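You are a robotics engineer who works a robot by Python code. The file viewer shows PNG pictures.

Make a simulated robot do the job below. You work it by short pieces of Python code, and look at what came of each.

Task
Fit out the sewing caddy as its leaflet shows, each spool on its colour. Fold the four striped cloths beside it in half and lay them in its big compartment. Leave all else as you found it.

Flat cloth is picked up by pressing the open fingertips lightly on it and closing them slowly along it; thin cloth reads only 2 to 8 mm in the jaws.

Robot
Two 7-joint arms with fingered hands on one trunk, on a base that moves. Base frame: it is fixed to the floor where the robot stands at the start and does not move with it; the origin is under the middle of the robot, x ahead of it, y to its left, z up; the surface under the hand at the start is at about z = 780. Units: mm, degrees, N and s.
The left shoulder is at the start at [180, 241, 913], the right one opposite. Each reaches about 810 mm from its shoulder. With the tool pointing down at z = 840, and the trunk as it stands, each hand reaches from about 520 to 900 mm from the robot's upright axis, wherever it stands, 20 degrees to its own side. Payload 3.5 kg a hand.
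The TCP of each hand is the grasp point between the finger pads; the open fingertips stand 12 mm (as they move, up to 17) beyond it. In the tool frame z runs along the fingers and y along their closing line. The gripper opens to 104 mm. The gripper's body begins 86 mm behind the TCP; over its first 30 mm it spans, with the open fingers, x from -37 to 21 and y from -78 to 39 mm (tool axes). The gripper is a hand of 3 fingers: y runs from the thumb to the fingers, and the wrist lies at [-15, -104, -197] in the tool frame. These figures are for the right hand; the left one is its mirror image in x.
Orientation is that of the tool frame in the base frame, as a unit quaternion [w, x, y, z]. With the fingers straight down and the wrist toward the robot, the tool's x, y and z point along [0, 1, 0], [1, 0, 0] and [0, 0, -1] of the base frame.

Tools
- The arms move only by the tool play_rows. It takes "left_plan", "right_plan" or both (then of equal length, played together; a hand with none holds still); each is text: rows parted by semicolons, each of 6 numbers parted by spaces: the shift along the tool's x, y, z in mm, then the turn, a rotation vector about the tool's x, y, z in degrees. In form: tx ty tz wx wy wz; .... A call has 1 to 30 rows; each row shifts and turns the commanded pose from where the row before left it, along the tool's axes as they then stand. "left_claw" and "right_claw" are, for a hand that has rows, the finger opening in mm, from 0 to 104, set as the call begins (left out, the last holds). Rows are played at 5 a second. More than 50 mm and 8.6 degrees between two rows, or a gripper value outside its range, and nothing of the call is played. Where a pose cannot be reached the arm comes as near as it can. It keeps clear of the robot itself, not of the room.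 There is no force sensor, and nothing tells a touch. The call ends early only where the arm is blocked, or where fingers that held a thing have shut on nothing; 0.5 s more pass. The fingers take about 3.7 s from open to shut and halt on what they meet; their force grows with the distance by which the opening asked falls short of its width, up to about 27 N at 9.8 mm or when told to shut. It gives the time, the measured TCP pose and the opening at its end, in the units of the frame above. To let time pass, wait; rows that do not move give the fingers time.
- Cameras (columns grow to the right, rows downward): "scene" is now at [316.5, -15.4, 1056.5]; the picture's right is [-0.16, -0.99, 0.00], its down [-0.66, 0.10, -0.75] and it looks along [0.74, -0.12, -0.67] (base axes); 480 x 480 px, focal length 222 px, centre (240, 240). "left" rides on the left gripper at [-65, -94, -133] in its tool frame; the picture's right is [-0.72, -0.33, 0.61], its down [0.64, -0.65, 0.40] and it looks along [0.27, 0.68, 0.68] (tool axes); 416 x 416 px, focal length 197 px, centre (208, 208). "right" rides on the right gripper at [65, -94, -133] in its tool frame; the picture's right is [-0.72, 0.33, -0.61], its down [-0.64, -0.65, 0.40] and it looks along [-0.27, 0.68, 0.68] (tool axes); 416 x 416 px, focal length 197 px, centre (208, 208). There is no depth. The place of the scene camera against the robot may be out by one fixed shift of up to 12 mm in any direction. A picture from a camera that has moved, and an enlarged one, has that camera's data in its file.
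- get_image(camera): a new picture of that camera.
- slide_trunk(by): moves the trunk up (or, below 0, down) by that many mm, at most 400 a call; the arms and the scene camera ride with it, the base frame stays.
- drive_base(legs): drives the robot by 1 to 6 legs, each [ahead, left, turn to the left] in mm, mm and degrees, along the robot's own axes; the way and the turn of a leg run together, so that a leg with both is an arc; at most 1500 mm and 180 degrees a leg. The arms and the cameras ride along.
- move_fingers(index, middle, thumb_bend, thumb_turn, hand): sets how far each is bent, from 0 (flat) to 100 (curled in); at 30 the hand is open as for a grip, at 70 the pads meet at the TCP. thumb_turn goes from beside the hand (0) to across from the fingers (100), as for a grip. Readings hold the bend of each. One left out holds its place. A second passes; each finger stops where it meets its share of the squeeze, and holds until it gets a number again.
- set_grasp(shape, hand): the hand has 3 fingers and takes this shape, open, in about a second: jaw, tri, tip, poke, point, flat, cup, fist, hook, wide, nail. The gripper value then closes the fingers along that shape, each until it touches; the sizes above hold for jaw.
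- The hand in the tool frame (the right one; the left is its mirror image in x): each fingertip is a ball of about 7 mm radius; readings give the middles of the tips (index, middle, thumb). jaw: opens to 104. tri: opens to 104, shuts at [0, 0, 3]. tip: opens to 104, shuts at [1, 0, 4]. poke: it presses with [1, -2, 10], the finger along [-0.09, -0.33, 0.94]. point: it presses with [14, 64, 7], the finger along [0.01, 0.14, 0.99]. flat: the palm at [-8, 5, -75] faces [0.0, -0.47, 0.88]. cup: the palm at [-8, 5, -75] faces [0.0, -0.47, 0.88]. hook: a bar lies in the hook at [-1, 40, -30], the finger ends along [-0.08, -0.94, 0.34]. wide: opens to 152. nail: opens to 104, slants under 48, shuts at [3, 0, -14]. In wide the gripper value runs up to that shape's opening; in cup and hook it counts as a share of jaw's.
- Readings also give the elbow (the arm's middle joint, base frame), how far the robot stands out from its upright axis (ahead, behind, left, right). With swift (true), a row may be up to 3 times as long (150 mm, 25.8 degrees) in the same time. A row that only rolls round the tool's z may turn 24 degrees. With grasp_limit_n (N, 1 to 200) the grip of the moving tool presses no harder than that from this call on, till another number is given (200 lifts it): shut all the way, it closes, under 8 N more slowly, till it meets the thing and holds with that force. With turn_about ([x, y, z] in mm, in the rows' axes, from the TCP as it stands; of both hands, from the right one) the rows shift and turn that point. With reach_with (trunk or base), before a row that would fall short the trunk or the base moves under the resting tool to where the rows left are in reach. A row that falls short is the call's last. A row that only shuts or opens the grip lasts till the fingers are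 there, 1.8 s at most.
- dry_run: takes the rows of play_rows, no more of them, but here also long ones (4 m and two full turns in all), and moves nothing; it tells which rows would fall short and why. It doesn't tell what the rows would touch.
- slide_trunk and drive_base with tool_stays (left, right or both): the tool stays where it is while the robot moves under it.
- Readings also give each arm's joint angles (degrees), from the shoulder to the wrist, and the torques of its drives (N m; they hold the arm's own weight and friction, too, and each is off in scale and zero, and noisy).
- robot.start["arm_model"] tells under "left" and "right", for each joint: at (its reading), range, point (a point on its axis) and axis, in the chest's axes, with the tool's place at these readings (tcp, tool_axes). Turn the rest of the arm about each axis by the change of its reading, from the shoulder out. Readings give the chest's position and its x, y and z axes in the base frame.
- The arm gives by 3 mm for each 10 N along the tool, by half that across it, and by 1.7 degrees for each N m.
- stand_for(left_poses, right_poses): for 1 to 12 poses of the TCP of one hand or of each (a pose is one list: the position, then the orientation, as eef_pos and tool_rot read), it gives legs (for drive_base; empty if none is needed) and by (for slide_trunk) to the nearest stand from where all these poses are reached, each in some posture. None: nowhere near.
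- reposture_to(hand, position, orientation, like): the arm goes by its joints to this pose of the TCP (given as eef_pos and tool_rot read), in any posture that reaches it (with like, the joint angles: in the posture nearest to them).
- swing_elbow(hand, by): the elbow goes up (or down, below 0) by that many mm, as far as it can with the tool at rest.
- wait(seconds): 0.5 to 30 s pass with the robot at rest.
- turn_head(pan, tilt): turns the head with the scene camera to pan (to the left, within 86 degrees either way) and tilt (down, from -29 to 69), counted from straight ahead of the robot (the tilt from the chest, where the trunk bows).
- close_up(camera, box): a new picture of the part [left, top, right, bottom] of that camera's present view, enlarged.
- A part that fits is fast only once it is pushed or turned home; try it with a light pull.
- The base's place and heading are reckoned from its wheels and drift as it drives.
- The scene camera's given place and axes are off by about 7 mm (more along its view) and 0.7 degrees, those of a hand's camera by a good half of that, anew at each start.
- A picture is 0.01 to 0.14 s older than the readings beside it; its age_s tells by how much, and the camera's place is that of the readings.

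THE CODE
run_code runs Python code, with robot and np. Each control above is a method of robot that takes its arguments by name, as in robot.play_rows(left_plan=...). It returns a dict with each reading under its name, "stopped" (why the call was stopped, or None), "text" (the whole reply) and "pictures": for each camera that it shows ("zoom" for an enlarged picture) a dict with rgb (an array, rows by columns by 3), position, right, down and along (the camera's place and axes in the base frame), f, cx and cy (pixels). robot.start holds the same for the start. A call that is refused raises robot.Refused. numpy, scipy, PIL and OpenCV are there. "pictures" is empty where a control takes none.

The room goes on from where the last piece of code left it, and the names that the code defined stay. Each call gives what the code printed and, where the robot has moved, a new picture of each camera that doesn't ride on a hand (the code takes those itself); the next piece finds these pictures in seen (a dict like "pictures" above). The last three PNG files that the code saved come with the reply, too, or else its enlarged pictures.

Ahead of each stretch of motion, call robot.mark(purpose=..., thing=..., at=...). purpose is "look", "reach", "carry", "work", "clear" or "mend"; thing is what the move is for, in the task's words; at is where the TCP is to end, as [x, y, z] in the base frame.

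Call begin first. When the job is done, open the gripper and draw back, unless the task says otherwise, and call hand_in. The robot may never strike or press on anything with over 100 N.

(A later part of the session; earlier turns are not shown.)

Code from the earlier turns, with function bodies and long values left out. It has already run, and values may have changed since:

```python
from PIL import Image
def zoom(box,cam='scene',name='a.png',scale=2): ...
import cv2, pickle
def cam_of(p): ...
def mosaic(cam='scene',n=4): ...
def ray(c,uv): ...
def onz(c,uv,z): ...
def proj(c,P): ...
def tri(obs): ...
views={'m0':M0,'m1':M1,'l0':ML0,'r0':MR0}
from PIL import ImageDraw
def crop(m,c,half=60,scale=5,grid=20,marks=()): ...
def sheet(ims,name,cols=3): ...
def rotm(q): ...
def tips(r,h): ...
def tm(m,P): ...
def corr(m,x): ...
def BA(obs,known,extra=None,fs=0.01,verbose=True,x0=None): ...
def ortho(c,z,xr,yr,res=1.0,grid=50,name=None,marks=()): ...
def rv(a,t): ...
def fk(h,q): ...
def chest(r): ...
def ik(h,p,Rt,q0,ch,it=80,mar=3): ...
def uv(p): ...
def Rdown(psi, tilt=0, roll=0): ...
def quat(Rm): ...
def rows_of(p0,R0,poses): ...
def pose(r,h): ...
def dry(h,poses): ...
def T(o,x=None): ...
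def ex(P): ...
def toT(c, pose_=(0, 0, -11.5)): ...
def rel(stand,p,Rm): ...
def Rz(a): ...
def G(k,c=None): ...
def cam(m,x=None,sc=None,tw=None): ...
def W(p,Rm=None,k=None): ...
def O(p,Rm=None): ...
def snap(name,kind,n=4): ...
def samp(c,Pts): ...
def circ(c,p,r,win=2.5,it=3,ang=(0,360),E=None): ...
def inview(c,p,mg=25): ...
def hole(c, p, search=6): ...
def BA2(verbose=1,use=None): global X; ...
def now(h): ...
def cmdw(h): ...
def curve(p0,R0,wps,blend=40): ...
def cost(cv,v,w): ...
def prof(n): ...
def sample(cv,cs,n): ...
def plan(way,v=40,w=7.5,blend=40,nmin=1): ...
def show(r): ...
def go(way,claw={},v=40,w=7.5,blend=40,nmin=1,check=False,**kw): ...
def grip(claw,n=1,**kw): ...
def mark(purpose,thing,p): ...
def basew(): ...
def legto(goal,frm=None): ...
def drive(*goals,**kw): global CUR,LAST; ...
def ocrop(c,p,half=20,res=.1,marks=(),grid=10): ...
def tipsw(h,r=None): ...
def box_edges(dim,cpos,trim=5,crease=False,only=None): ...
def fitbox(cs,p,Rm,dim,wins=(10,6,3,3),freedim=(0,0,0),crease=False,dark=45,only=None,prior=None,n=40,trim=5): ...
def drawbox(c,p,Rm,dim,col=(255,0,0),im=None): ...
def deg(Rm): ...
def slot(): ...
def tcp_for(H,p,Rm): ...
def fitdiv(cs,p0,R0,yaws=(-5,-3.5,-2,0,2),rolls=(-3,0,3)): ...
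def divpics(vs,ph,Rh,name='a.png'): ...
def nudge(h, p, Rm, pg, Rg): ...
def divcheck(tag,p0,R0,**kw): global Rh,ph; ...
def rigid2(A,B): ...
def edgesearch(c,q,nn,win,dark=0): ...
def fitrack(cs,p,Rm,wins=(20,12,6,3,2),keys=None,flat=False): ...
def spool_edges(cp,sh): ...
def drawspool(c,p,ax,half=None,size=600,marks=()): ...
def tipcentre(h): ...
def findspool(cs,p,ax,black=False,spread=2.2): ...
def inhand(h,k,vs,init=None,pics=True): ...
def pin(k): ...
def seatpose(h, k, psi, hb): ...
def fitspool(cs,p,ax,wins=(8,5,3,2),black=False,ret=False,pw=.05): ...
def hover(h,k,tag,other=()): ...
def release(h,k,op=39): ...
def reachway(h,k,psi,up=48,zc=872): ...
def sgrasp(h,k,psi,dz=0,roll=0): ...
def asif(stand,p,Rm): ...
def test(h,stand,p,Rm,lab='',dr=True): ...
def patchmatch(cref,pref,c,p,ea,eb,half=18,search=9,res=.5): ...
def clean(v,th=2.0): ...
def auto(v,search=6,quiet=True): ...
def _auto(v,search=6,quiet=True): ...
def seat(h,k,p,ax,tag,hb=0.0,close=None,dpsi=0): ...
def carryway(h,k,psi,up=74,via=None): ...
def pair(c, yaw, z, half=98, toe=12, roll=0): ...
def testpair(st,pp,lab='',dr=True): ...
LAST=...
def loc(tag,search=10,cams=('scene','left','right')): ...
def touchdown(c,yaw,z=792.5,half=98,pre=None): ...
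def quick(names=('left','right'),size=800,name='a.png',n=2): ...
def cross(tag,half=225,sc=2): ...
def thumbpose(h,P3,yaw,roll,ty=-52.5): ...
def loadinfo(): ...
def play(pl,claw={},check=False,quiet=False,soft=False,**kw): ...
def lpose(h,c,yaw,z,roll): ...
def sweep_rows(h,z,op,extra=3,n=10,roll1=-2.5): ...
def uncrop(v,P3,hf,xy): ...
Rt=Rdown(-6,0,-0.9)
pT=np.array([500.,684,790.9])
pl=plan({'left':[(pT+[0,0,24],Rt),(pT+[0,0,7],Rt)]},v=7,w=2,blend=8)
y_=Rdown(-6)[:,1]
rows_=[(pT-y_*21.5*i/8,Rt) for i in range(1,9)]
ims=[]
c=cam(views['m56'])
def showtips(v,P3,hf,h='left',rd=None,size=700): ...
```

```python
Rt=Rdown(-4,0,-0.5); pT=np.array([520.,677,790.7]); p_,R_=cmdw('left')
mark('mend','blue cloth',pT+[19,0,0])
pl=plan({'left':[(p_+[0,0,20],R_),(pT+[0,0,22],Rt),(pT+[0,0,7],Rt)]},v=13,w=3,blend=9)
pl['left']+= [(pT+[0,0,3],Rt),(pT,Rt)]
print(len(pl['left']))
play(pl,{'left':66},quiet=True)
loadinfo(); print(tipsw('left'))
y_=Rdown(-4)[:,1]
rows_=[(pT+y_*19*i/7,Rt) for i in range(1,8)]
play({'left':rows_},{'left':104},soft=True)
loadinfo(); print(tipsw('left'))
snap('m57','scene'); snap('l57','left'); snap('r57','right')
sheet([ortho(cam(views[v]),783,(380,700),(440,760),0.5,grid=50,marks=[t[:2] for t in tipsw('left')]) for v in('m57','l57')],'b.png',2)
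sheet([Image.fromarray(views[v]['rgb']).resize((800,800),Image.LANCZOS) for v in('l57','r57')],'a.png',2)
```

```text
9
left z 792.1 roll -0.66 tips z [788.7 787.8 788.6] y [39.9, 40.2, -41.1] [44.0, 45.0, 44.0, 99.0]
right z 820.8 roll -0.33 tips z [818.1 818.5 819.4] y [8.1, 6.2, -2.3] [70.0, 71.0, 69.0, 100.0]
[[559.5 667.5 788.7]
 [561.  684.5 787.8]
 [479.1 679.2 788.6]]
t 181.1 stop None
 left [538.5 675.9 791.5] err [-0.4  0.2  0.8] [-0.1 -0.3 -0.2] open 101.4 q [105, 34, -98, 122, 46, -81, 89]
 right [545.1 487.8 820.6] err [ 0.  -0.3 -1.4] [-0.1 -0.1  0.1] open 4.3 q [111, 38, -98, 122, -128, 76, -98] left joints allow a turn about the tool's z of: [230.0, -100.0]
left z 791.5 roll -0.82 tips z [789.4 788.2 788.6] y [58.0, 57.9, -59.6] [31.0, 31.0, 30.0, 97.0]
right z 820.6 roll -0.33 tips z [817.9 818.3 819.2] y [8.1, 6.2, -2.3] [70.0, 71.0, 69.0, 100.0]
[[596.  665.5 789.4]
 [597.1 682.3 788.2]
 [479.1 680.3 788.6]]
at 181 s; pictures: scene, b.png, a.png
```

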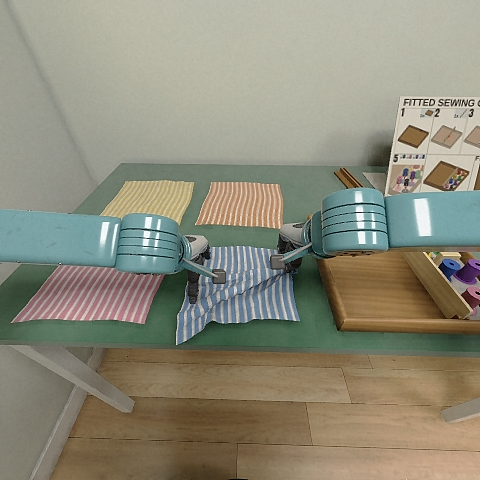

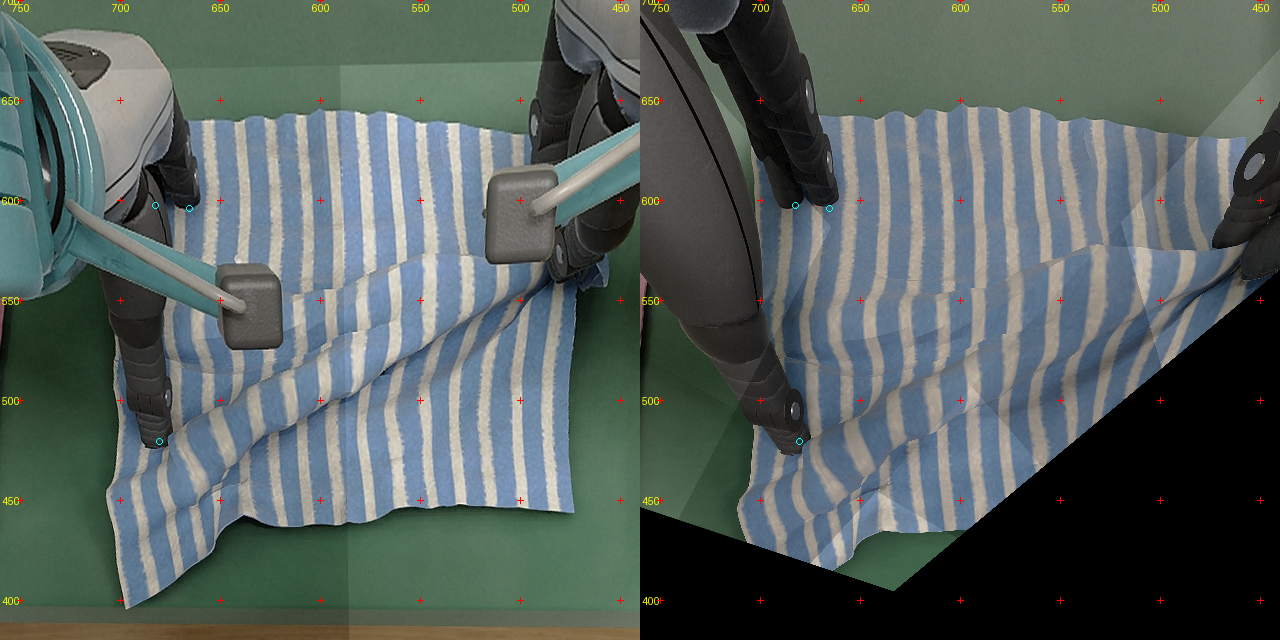

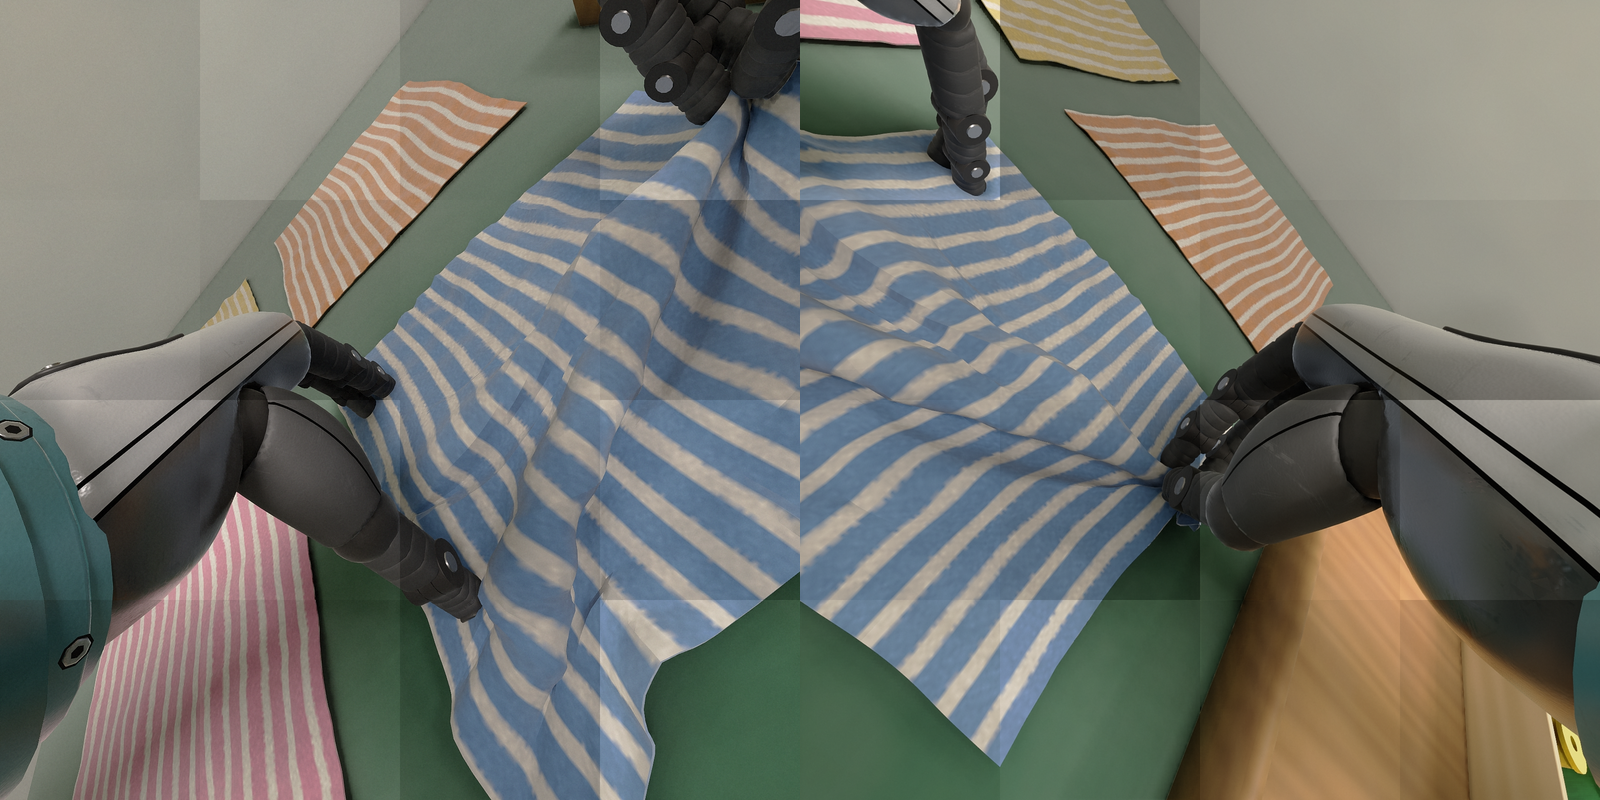

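```python
def fingers(h,**kw):
    global LAST
    LAST=robot.move_fingers(hand=h,**kw)
    print(h,'t',LAST['t'],LAST['stopped'],LAST[h+'_bend'],LAST[h+'_fingertips'],LAST[h+'_opening'])
Rt=Rdown(-4,0,-1.3); pT=np.array([543.,675,790.7]); p_,R_=cmdw('left')
mark('reach','blue cloth',pT)
play({'left':[(p_+[0,0,6],R_),(pT+[0,0,15],Rt)]},quiet=True)
fingers('left',index=67,middle=67,thumb_bend=30,thumb_turn=100)
print(LAST['text'])
```

```text
left t 183.3 None [54.0, 52.0, 33.0, 97.0] [[-6.7, 23.7, 7.4], [11.4, 28.3, 7.4], [0.6, -58.4, 2.3]] 68.5
t: 183.3
left_eef_pos: [666.8, 539.9, 806.2]
left_tool_rot: [0.008, 0.798, 0.603, 0.006]
left_opening: 68.5
left_shape: fingers
left_bend: [54.0, 52.0, 33.0, 97.0]
left_fingertips: [[-6.7, 23.7, 7.4], [11.4, 28.3, 7.4], [0.6, -58.4, 2.3]]
left_joint angles: [106.1, 34.3, -96.1, 121.4, 47.5, -81.4, 87.5]
left_joint torques: [11.45, -0.36, 5.82, -0.74, -0.55, 0.09, -0.18]
left_elbow: [579.0, 862.0, 1029.0]
right_eef_pos: [631.4, 355.8, 820.5]
right_tool_rot: [0.003, 0.723, 0.691, 0.001]
right_opening: 4.3
right_shape: jaw
right_bend: [70.0, 71.0, 69.0, 100.0]
right_fingertips: [[7.0, 8.1, 2.7], [-10.8, 6.2, 2.4], [1.1, -2.3, 1.4]]
right_joint angles: [110.7, 37.6, -97.9, 121.9, -127.8, 76.3, -97.9]
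right_joint torques: [11.22, -0.41, 6.58, -0.3, -0.57, 0.0, 0.04]
right_elbow: [416.0, 90.0, 1048.0]
trunk travel left (down, up): [-137.0, 617.0]
robot x, y, heading: [121.9, 559.1, -11.1]
stands out: [600.0, 240.0, 450.0, 460.0]
chest position: [225.2, 538.3, 1042.2]
chest axes: [[0.9373, -0.1867, -0.2944], [0.1953, 0.9807, 0.0], [0.2887, -0.0575, 0.9557]]
head pan, tilt: [0.0, 42.0]
at 183 s; pictures: scene
```

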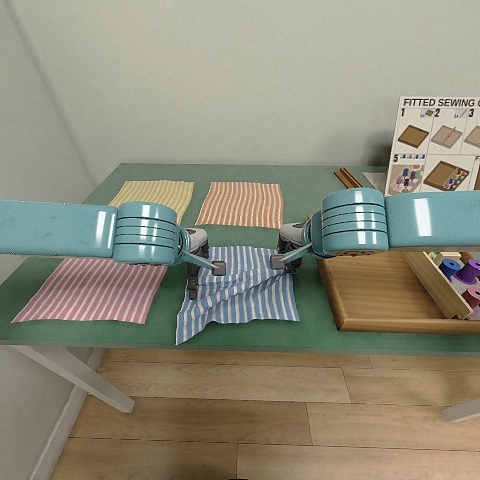

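```python
play({'left':[(pT+[0,0,10],Rt),(pT+[0,0,6.5],Rt)]})
loadinfo(); print(LAST['left_fingertips'],LAST['left_shape']); print(tipsw('left'))
cross('58',300,1)
```

```text
t 184.2 stop None
 left [542.7 675.4 796.8] err [-0.3  0.4 -0.4] [ 0.   0.2 -0.2] open 55.2 q [105, 34, -97, 121, 46, -81, 88]
 right [545.2 487.9 820.5] err [ 0.1 -0.3 -1.5] [-0.1 -0.1  0.1] open 4.3 q [111, 38, -98, 122, -128, 76, -98] left joints allow a turn about the tool's z of: [230.0, -100.0]
left z 796.8 roll -1.15 tips z [793.9 793.7 793.3] y [10.9, 10.4, -58.4] [68.0, 67.0, 33.0, 97.0]
right z 820.5 roll -0.33 tips z [817.8 818.2 819.1] y [8.1, 6.2, -2.3] [70.0, 71.0, 69.0, 100.0]
[[-5.9, 10.9, 3.1], [10.5, 10.4, 3.3], [0.6, -58.4, 2.3]] fingers
[[553.2 668.8 793.9]
 [553.9 685.1 793.7]
 [484.6 680.3 793.3]]
at 184 s; pictures: scene, a.png
```

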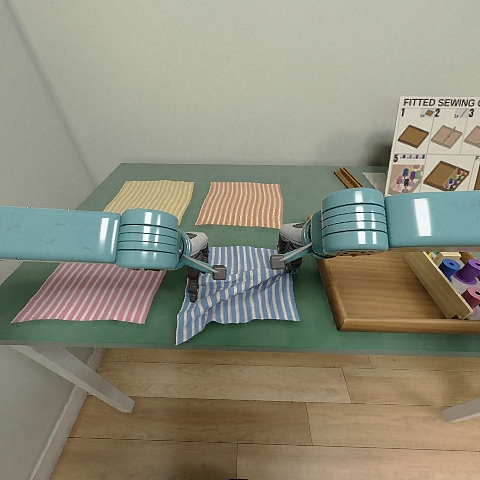

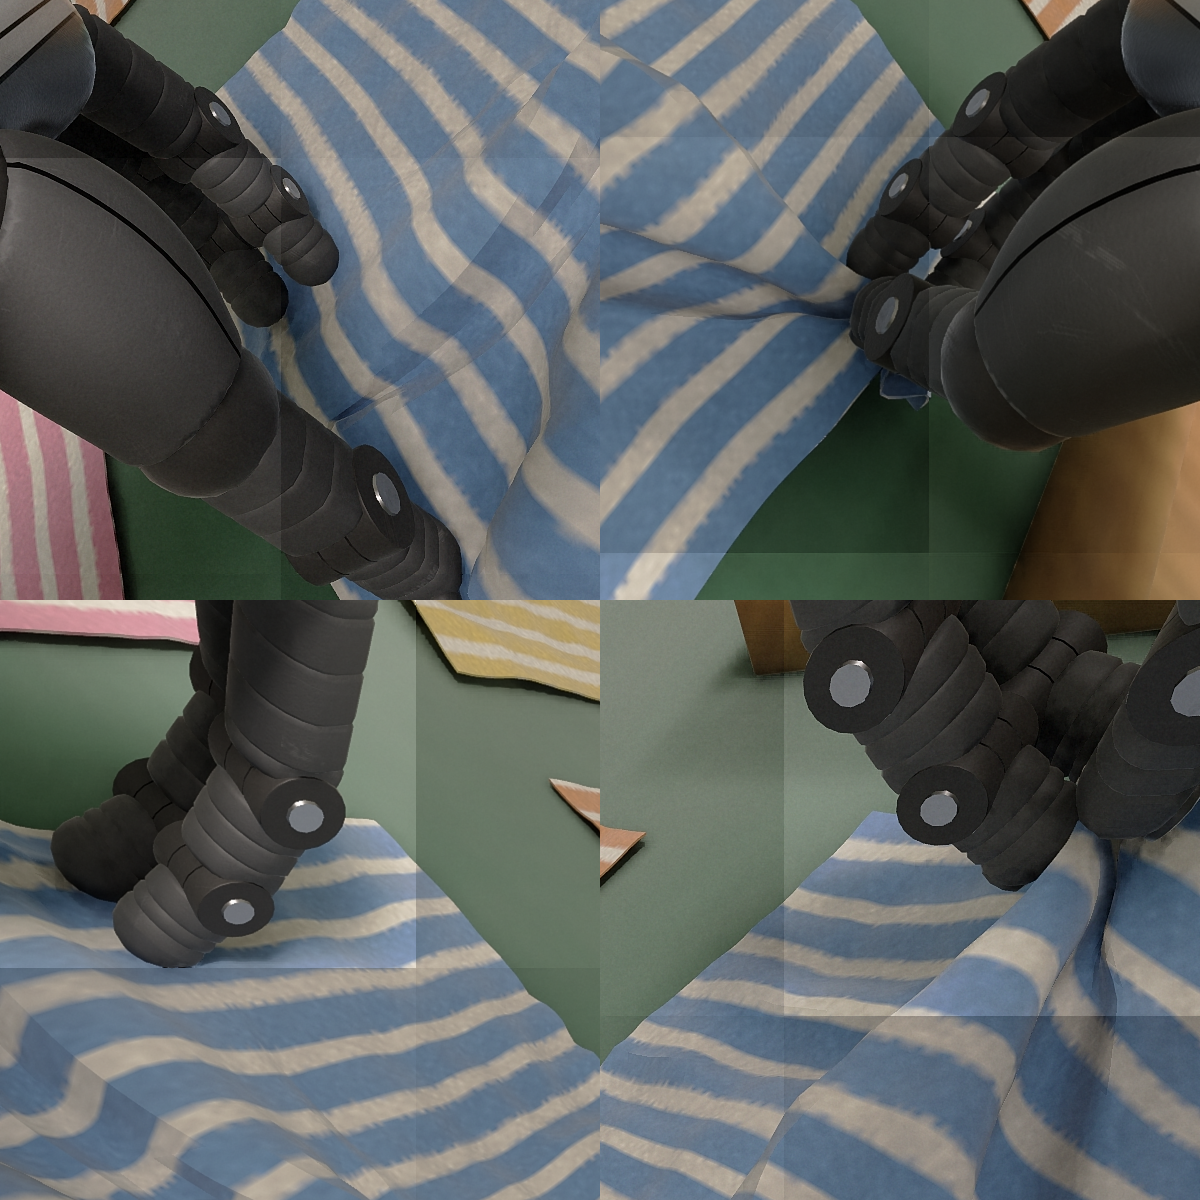

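```python
mk=[(*t[:2],7) for t in tipsw('left')]
sheet([ortho(cam(views[v]),784,(440,660),(590,720),0.25,grid=20,marks=mk) for v in('m58','l58','r58')],'b.png',3)
```

```text
at 184 s; pictures: b.png
```

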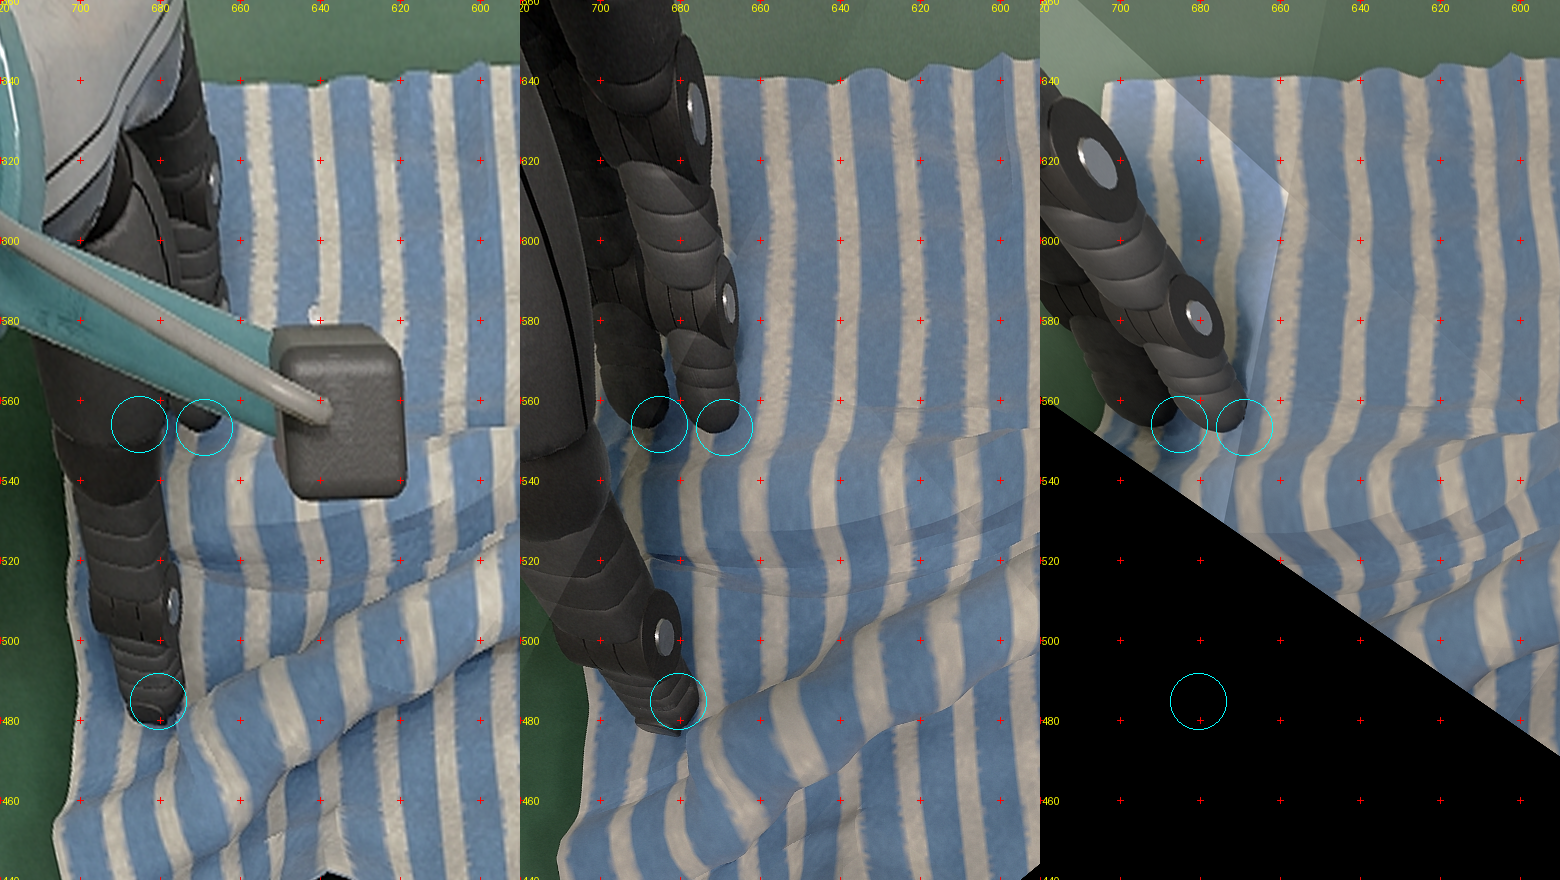

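```python
def sweepstereo(vs,us,v0,dv=14,zs=np.arange(780,812,0.25),du=0.75):
    cs=[cam(views[v]) for v in vs]; out=[]; C=[]
    ims_=[cv2.GaussianBlur((c['rgb'][...,0].astype(np.float32)+1)/(c['rgb'].astype(np.float32).sum(-1)+3),(0,0),1.0) for c in cs]
    for u in us:
        uu,vv=np.meshgrid(np.linspace(u-du,u+du,3),np.linspace(v0-dv,v0+dv,60),indexing='ij'); row=[]
        for z in zs:
            Gp=np.stack([uu,vv,np.full_like(uu,z)],-1); ps=[]
            for c,im in zip(cs,ims_):
                q=proj(c,Gp).astype(np.float32)-0.5; p=cv2.remap(im,q[...,0],q[...,1],cv2.INTER_LINEAR).ravel(); p=p-p.mean(); ps.append(p/(np.linalg.norm(p)+1e-9))
            row.append(np.mean([ps[i]@ps[j] for i in range(len(ps)) for j in range(i)]))
        C.append(row)
    return np.array(C),zs
ims=[]
us=np.arange(490,650,0.5)
for vs,v0 in((('l58','r58'),648),(('l58','r58'),625),(('l50','r50'),640),(('l50','r50'),620)):
    C,zs=sweepstereo(vs,us,v0,dv=9)
    A=np.clip((C.T[::-1]-0.5)*2,0,1)**4*255
    im=Image.fromarray(A.astype(np.uint8)).resize((len(us)*4,len(zs)*2),Image.BICUBIC).convert('RGB'); d=ImageDraw.Draw(im)
    for u in range(490,650,10): d.line([(u-490)*8,0,(u-490)*8,6],fill=(255,255,0)); d.text(((u-490)*8+2,6),str(u),fill=(255,255,0))
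    for z in range(785,812,5): d.text((2,(812-z)*8-5),str(z),fill=(255,255,0))
    ims.append(im)
sheet(ims,'a.png',1)
```

```text
at 184 s; pictures: a.png
```

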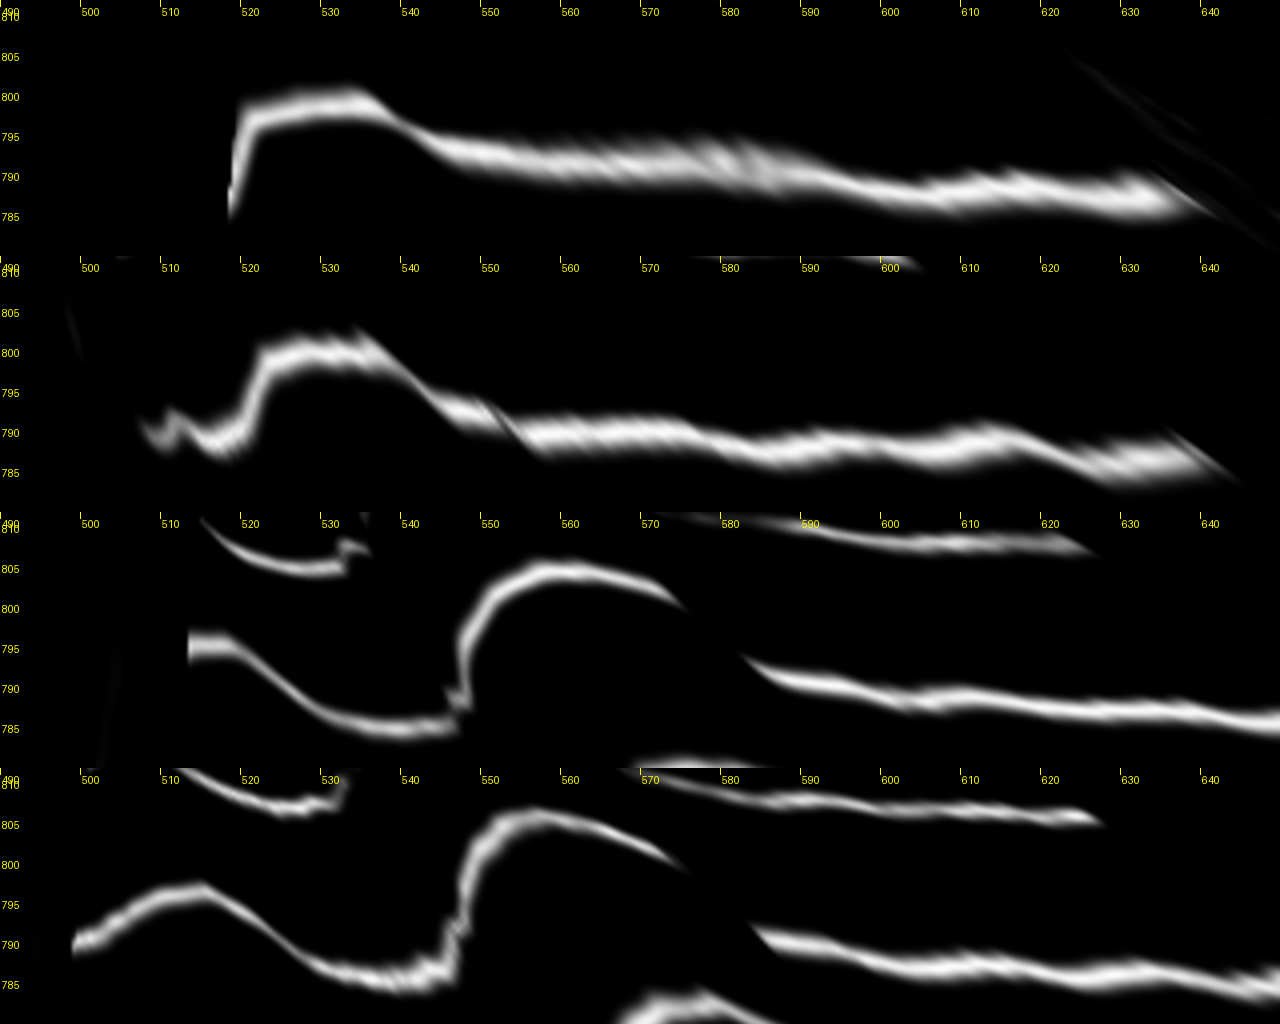

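```python
Rt=Rdown(-4,0,-0.5); pT=np.array([550.5,674,790.1])
mark('reach','blue cloth',pT)
play({'left':[(pT+[0,0,7],Rt),(pT+[0,0,3],Rt),(pT,Rt)]})
loadinfo(); print(tipsw('left'))
fingers('left',thumb_bend=52)
loadinfo(); print(tipsw('left'))
cross('59',300,1)
```

```text
t 185.1 stop None
 left [550.5 673.8 791.5] err [ 0.  -0.2  1.4] [-0.1 -0.2 -0.2] open 54.9 q [105, 33, -98, 119, 46, -79, 87]
 right [545.1 487.9 820.6] err [-0.  -0.2 -1.4] [-0.1 -0.1  0.1] open 4.3 q [111, 38, -98, 122, -128, 76, -98] left joints allow a turn about the tool's z of: [220.0, -110.0]
left z 791.5 roll -0.66 tips z [788.5 788.3 788.5] y [10.9, 10.4, -58.4] [68.0, 68.0, 33.0, 97.0]
right z 820.6 roll -0.33 tips z [817.9 818.3 819.2] y [8.1, 6.2, -2.3] [70.0, 71.0, 69.0, 100.0]
[[561.  667.1 788.5]
 [561.7 683.5 788.3]
 [492.3 678.6 788.5]]
left t 186.3 None [68.0, 67.0, 55.0, 100.0] [[-5.9, 10.9, 3.1], [10.5, 10.4, 3.3], [0.0, -33.8, 2.9]] 30.4
left z 791.8 roll -0.5 tips z [788.8 788.6 788.6] y [10.9, 10.4, -33.8] [68.0, 67.0, 55.0, 100.0]
right z 820.6 roll -0.33 tips z [817.9 818.3 819.2] y [8.1, 6.2, -2.3] [70.0, 71.0, 69.0, 100.0]
[[560.3 666.8 788.8]
 [561.  683.2 788.6]
 [516.2 676.  788.6]]
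at 186 s; pictures: scene, a.png
```

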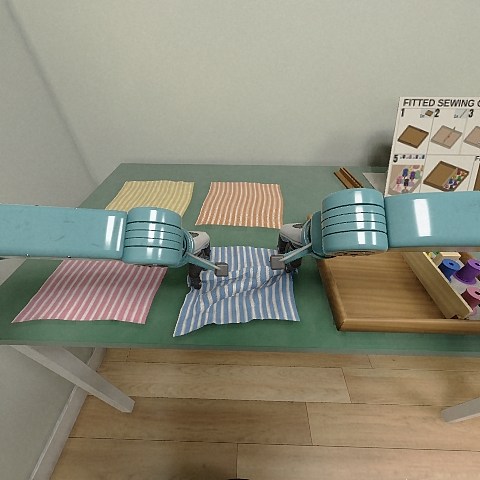

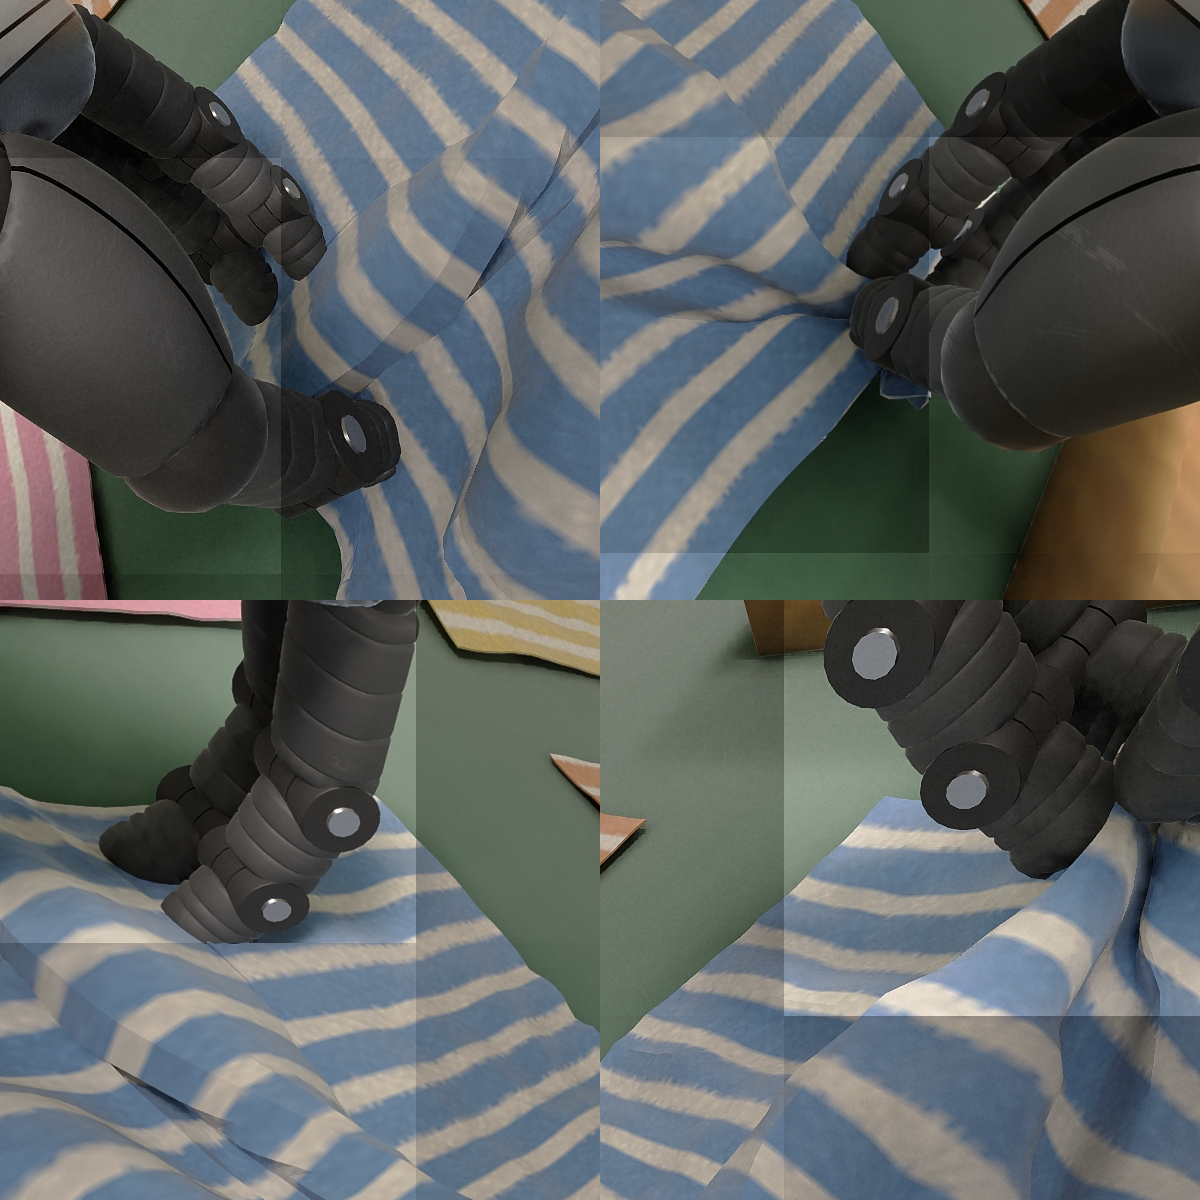

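```python
def profiles(spec,us=np.arange(490,650,0.5),name='a.png',zs=np.arange(780,812,0.25)):
    ims=[]
    for vs,v0 in spec:
        C,zs=sweepstereo(vs,us,v0,dv=8,zs=zs)
        A=np.clip((C.T[::-1]-0.5)*2,0,1)**4*255
        im=Image.fromarray(A.astype(np.uint8)).resize((len(us)*4,len(zs)*2),Image.BICUBIC).convert('RGB'); d=ImageDraw.Draw(im)
        for u in range(int(us[0]),int(us[-1]),10): d.line([(u-us[0])*8,0,(u-us[0])*8,6],fill=(255,255,0)); d.text(((u-us[0])*8+2,6),str(u),fill=(255,255,0))
        for z in range(785,int(zs[-1]),5): d.text((2,(zs[-1]-z)*8-5),str(z),fill=(255,255,0))
        d.text((600,20),str(v0),fill=(0,255,0))
        ims.append(im)
    sheet(ims,name,1)
profiles([(('l59','r59'),v) for v in(685,670,655,640)])
mk=[(*t[:2],7) for t in tipsw('left')]
sheet([ortho(cam(views[v]),784,(400,660),(590,730),0.28,grid=20,marks=mk) for v in('m59','l59','r59')],'b.png',3)
```

```text
at 186 s; pictures: a.png, b.png
```

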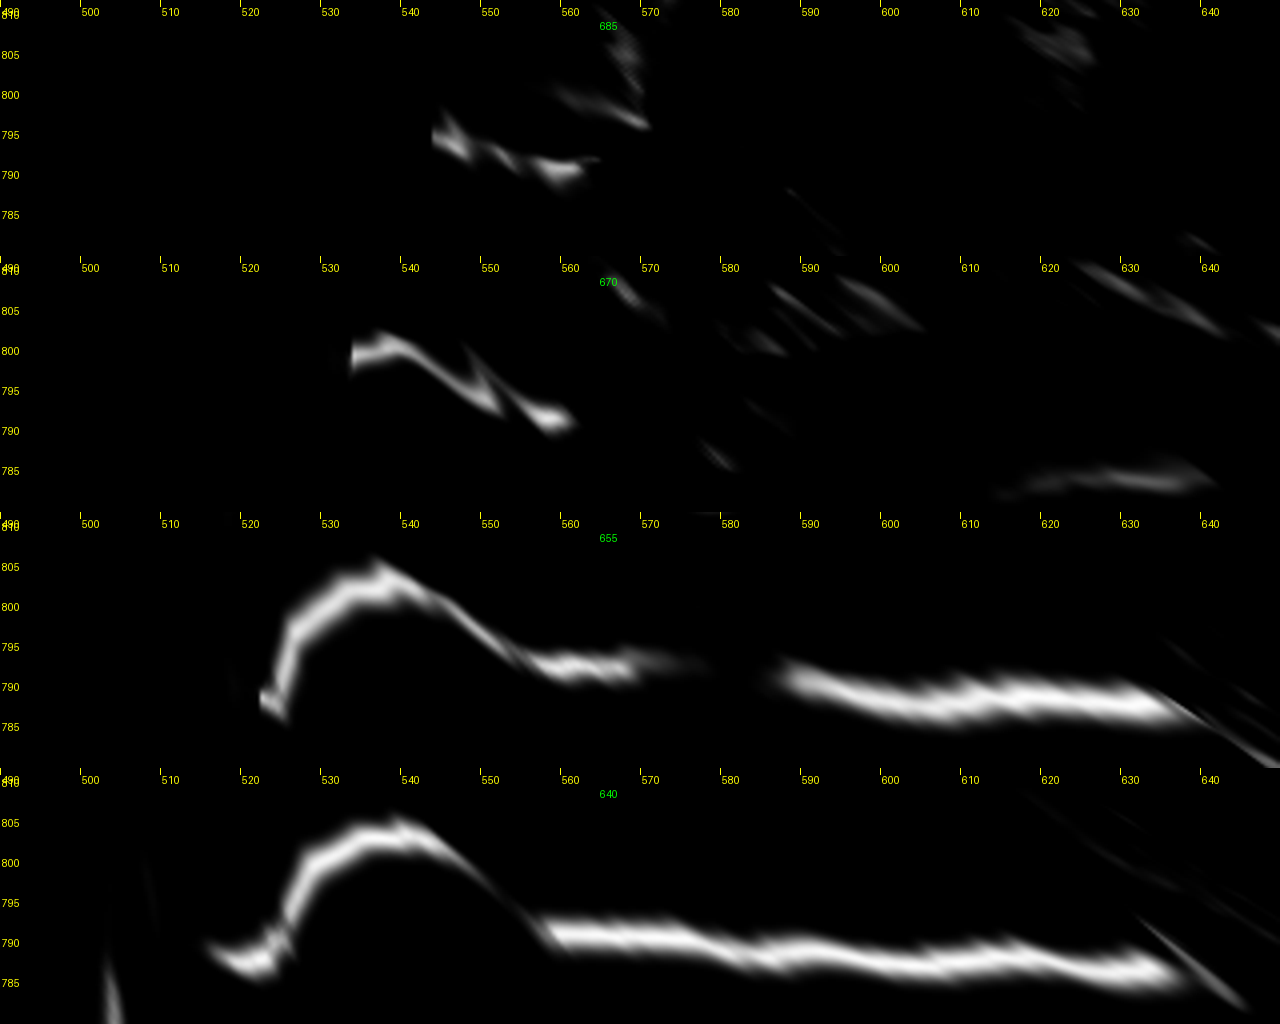

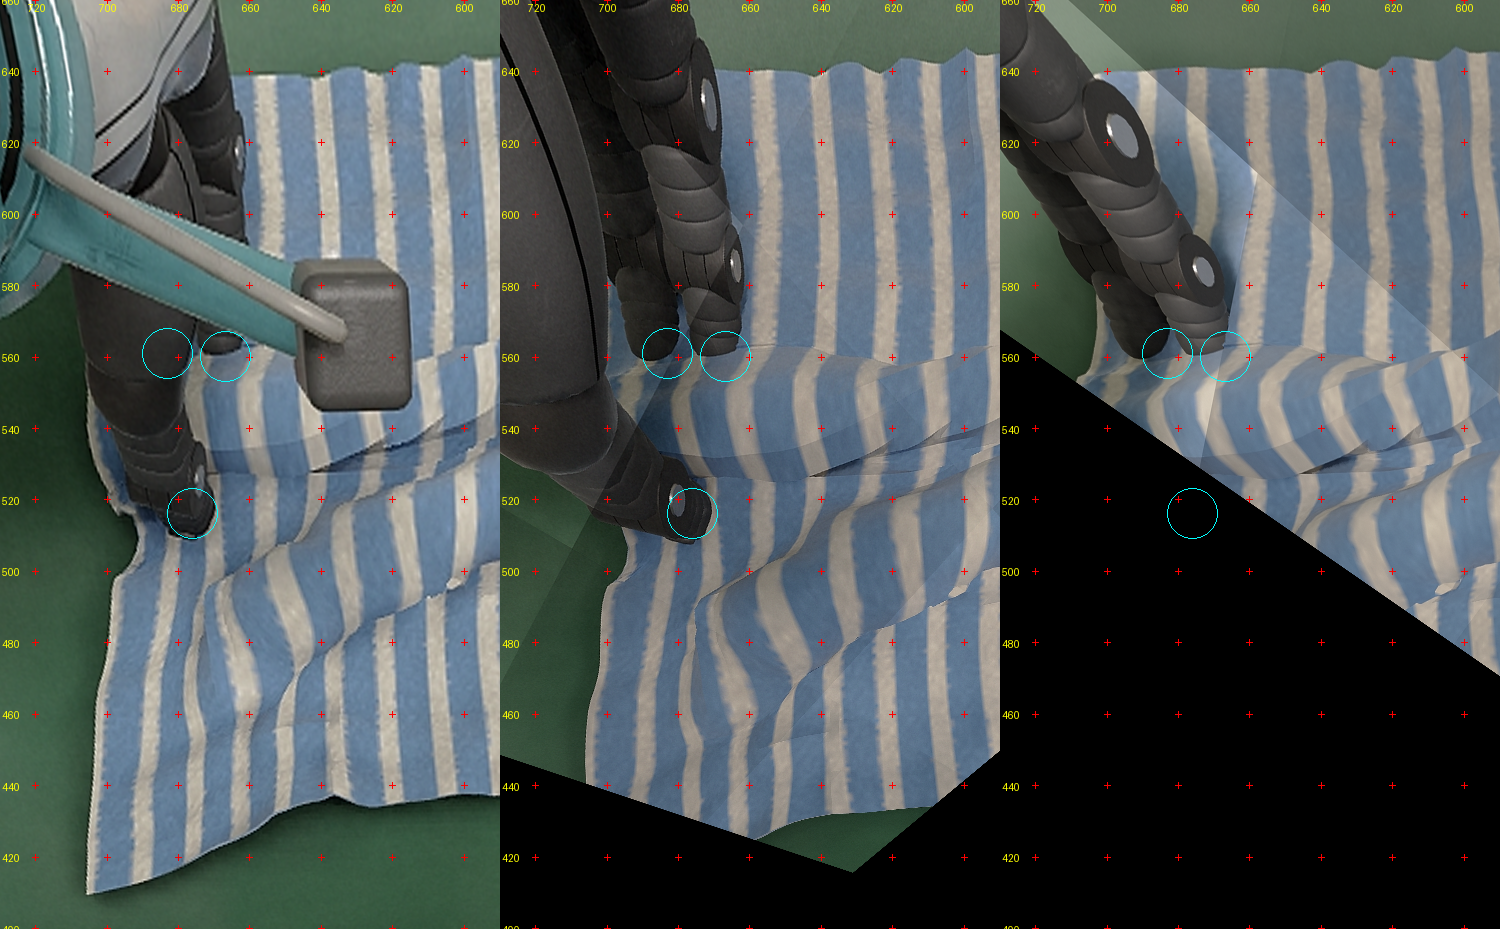

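```python
fingers('left',thumb_bend=74)
loadinfo(); print(tipsw('left'))
cross('60',300,1)
mk=[(*t[:2],7) for t in tipsw('left')]
sheet([ortho(cam(views[v]),784,(400,660),(590,730),0.28,grid=20,marks=mk) for v in('m60','l60','r60')],'b.png',3)
```

```text
left t 187.6 None [67.0, 67.0, 75.0, 100.0] [[-5.6, 11.2, 4.0], [10.5, 10.4, 3.3], [-0.1, -2.9, -0.5]] 0.3
left z 791.6 roll -0.66 tips z [787.7 788.4 792.1] y [11.2, 10.4, -2.9] [67.0, 67.0, 75.0, 100.0]
right z 820.8 roll -0.33 tips z [818.1 818.5 819.4] y [8.1, 6.2, -2.3] [70.0, 71.0, 69.0, 100.0]
[[560.3 666.7 787.7]
 [560.7 682.8 788.4]
 [546.6 673.2 792.1]]
at 188 s; pictures: scene, a.png, b.png
```

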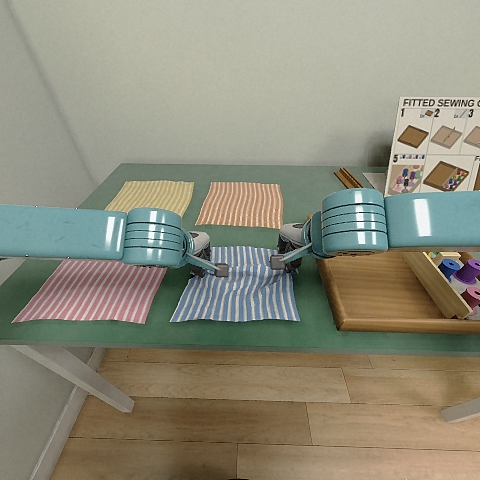

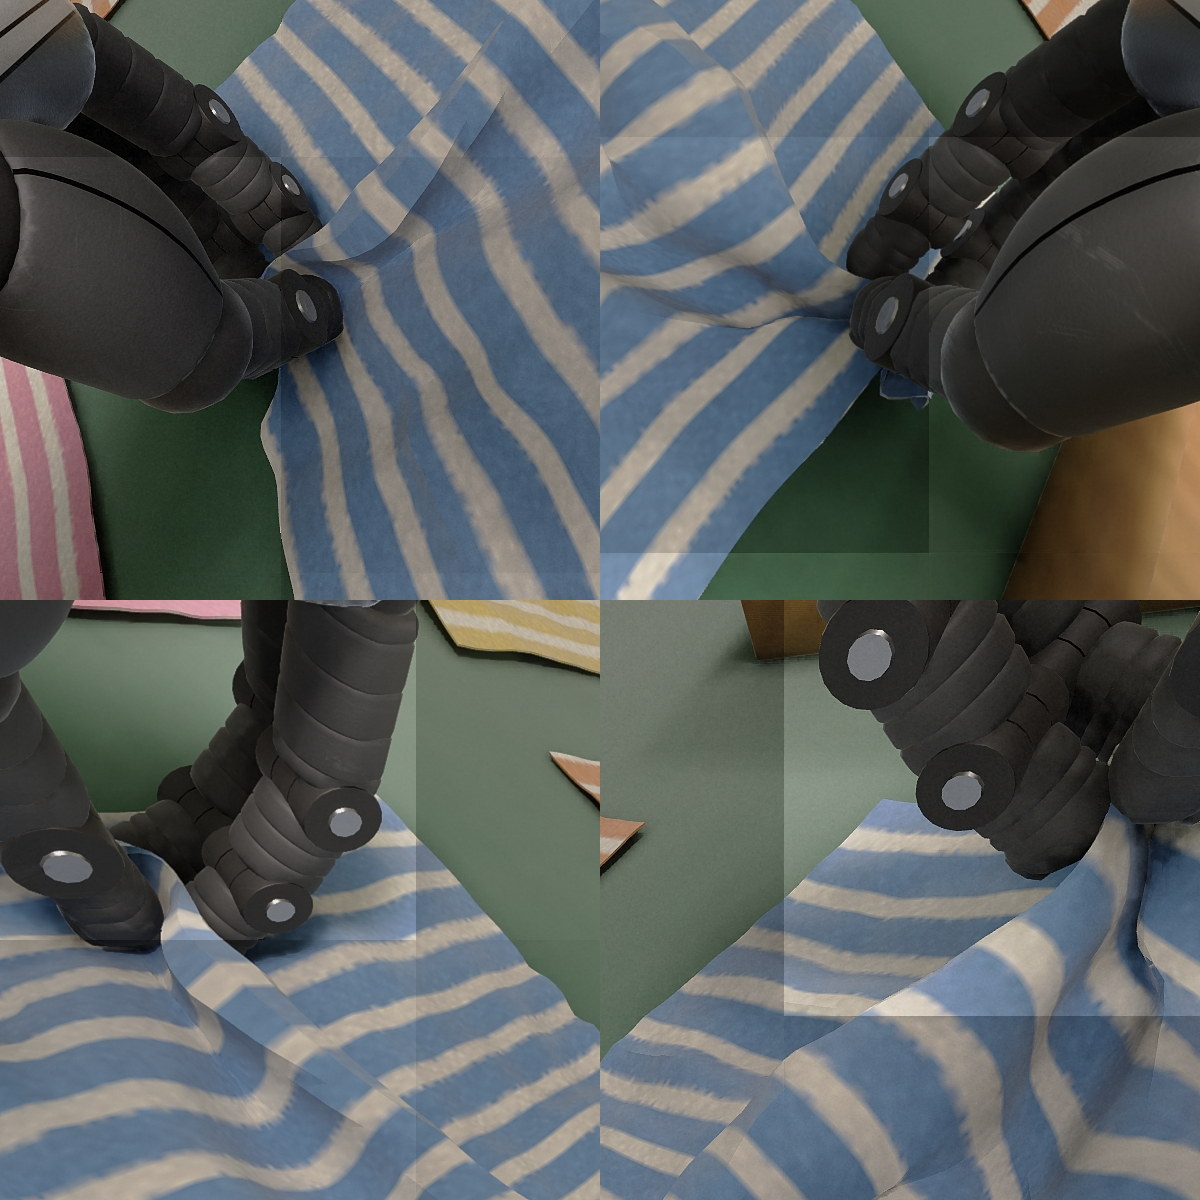

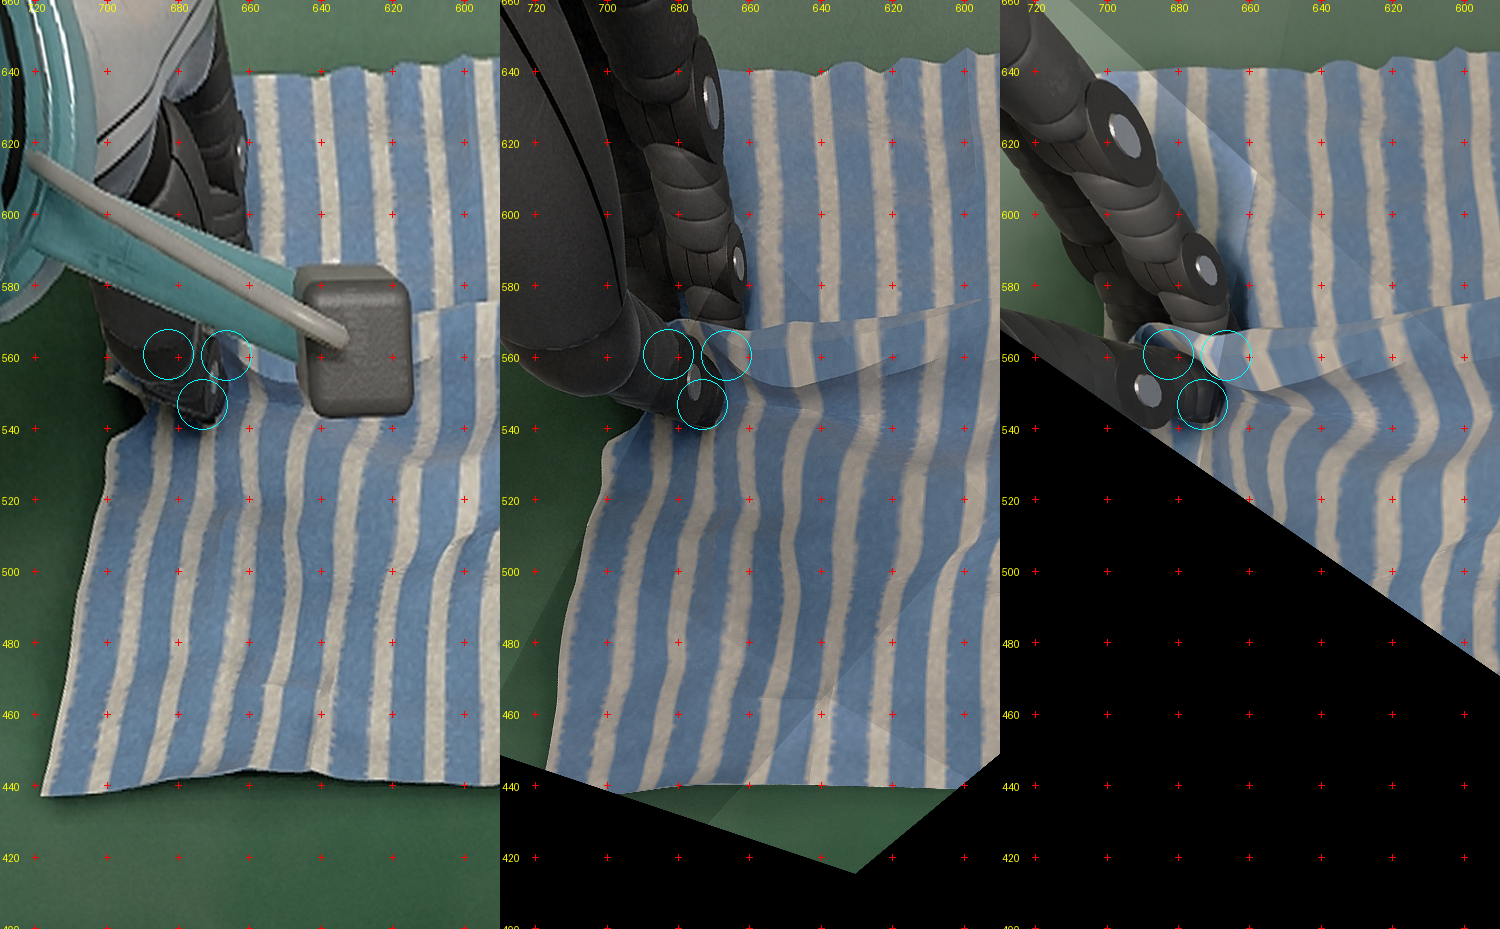

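```python
fingers('left',index=76,middle=76)
p_,R_=cmdw('left')
mark('work','blue cloth',[549,674,822])
pl={'left':[(p_+[0,0,dz],R_) for dz in(3,8,15,23,29,32)]}
play(pl,{},soft=True)
loadinfo()
cross('61',300,1)
sheet([ortho(cam(views[v]),783,(380,700),(440,760),0.5,grid=50,marks=[t[:2] for t in tipsw('left')]) for v in('m61','l61')],'b.png',2)
```

```text
left t 189.2 None [70.0, 72.0, 71.0, 100.0] [[-5.7, 8.6, 3.1], [11.0, 2.6, -0.7], [-1.7, -5.9, 2.5]] 0.0
t 190.8 stop None
 left [550.4 674.2 821.9] err [-0.1  0.2 -0.2] [-0.1 -0.2 -0.2] open 0.0 q [108, 34, -95, 119, 51, -81, 85]
 right [545.2 487.9 820.6] err [ 0.1 -0.3 -1.4] [-0.1 -0.1  0.1] open 4.3 q [111, 38, -98, 122, -128, 76, -98] left joints allow a turn about the tool's z of: [220.0, -110.0]
left z 821.9 roll -0.66 tips z [820.6 823.1 819.6] y [8.2, 3.0, -4.8] [71.0, 72.0, 71.0, 100.0]
right z 820.6 roll -0.33 tips z [817.9 818.3 819.2] y [8.1, 6.2, -2.3] [70.0, 71.0, 69.0, 100.0]
at 191 s; pictures: scene, a.png, b.png
```

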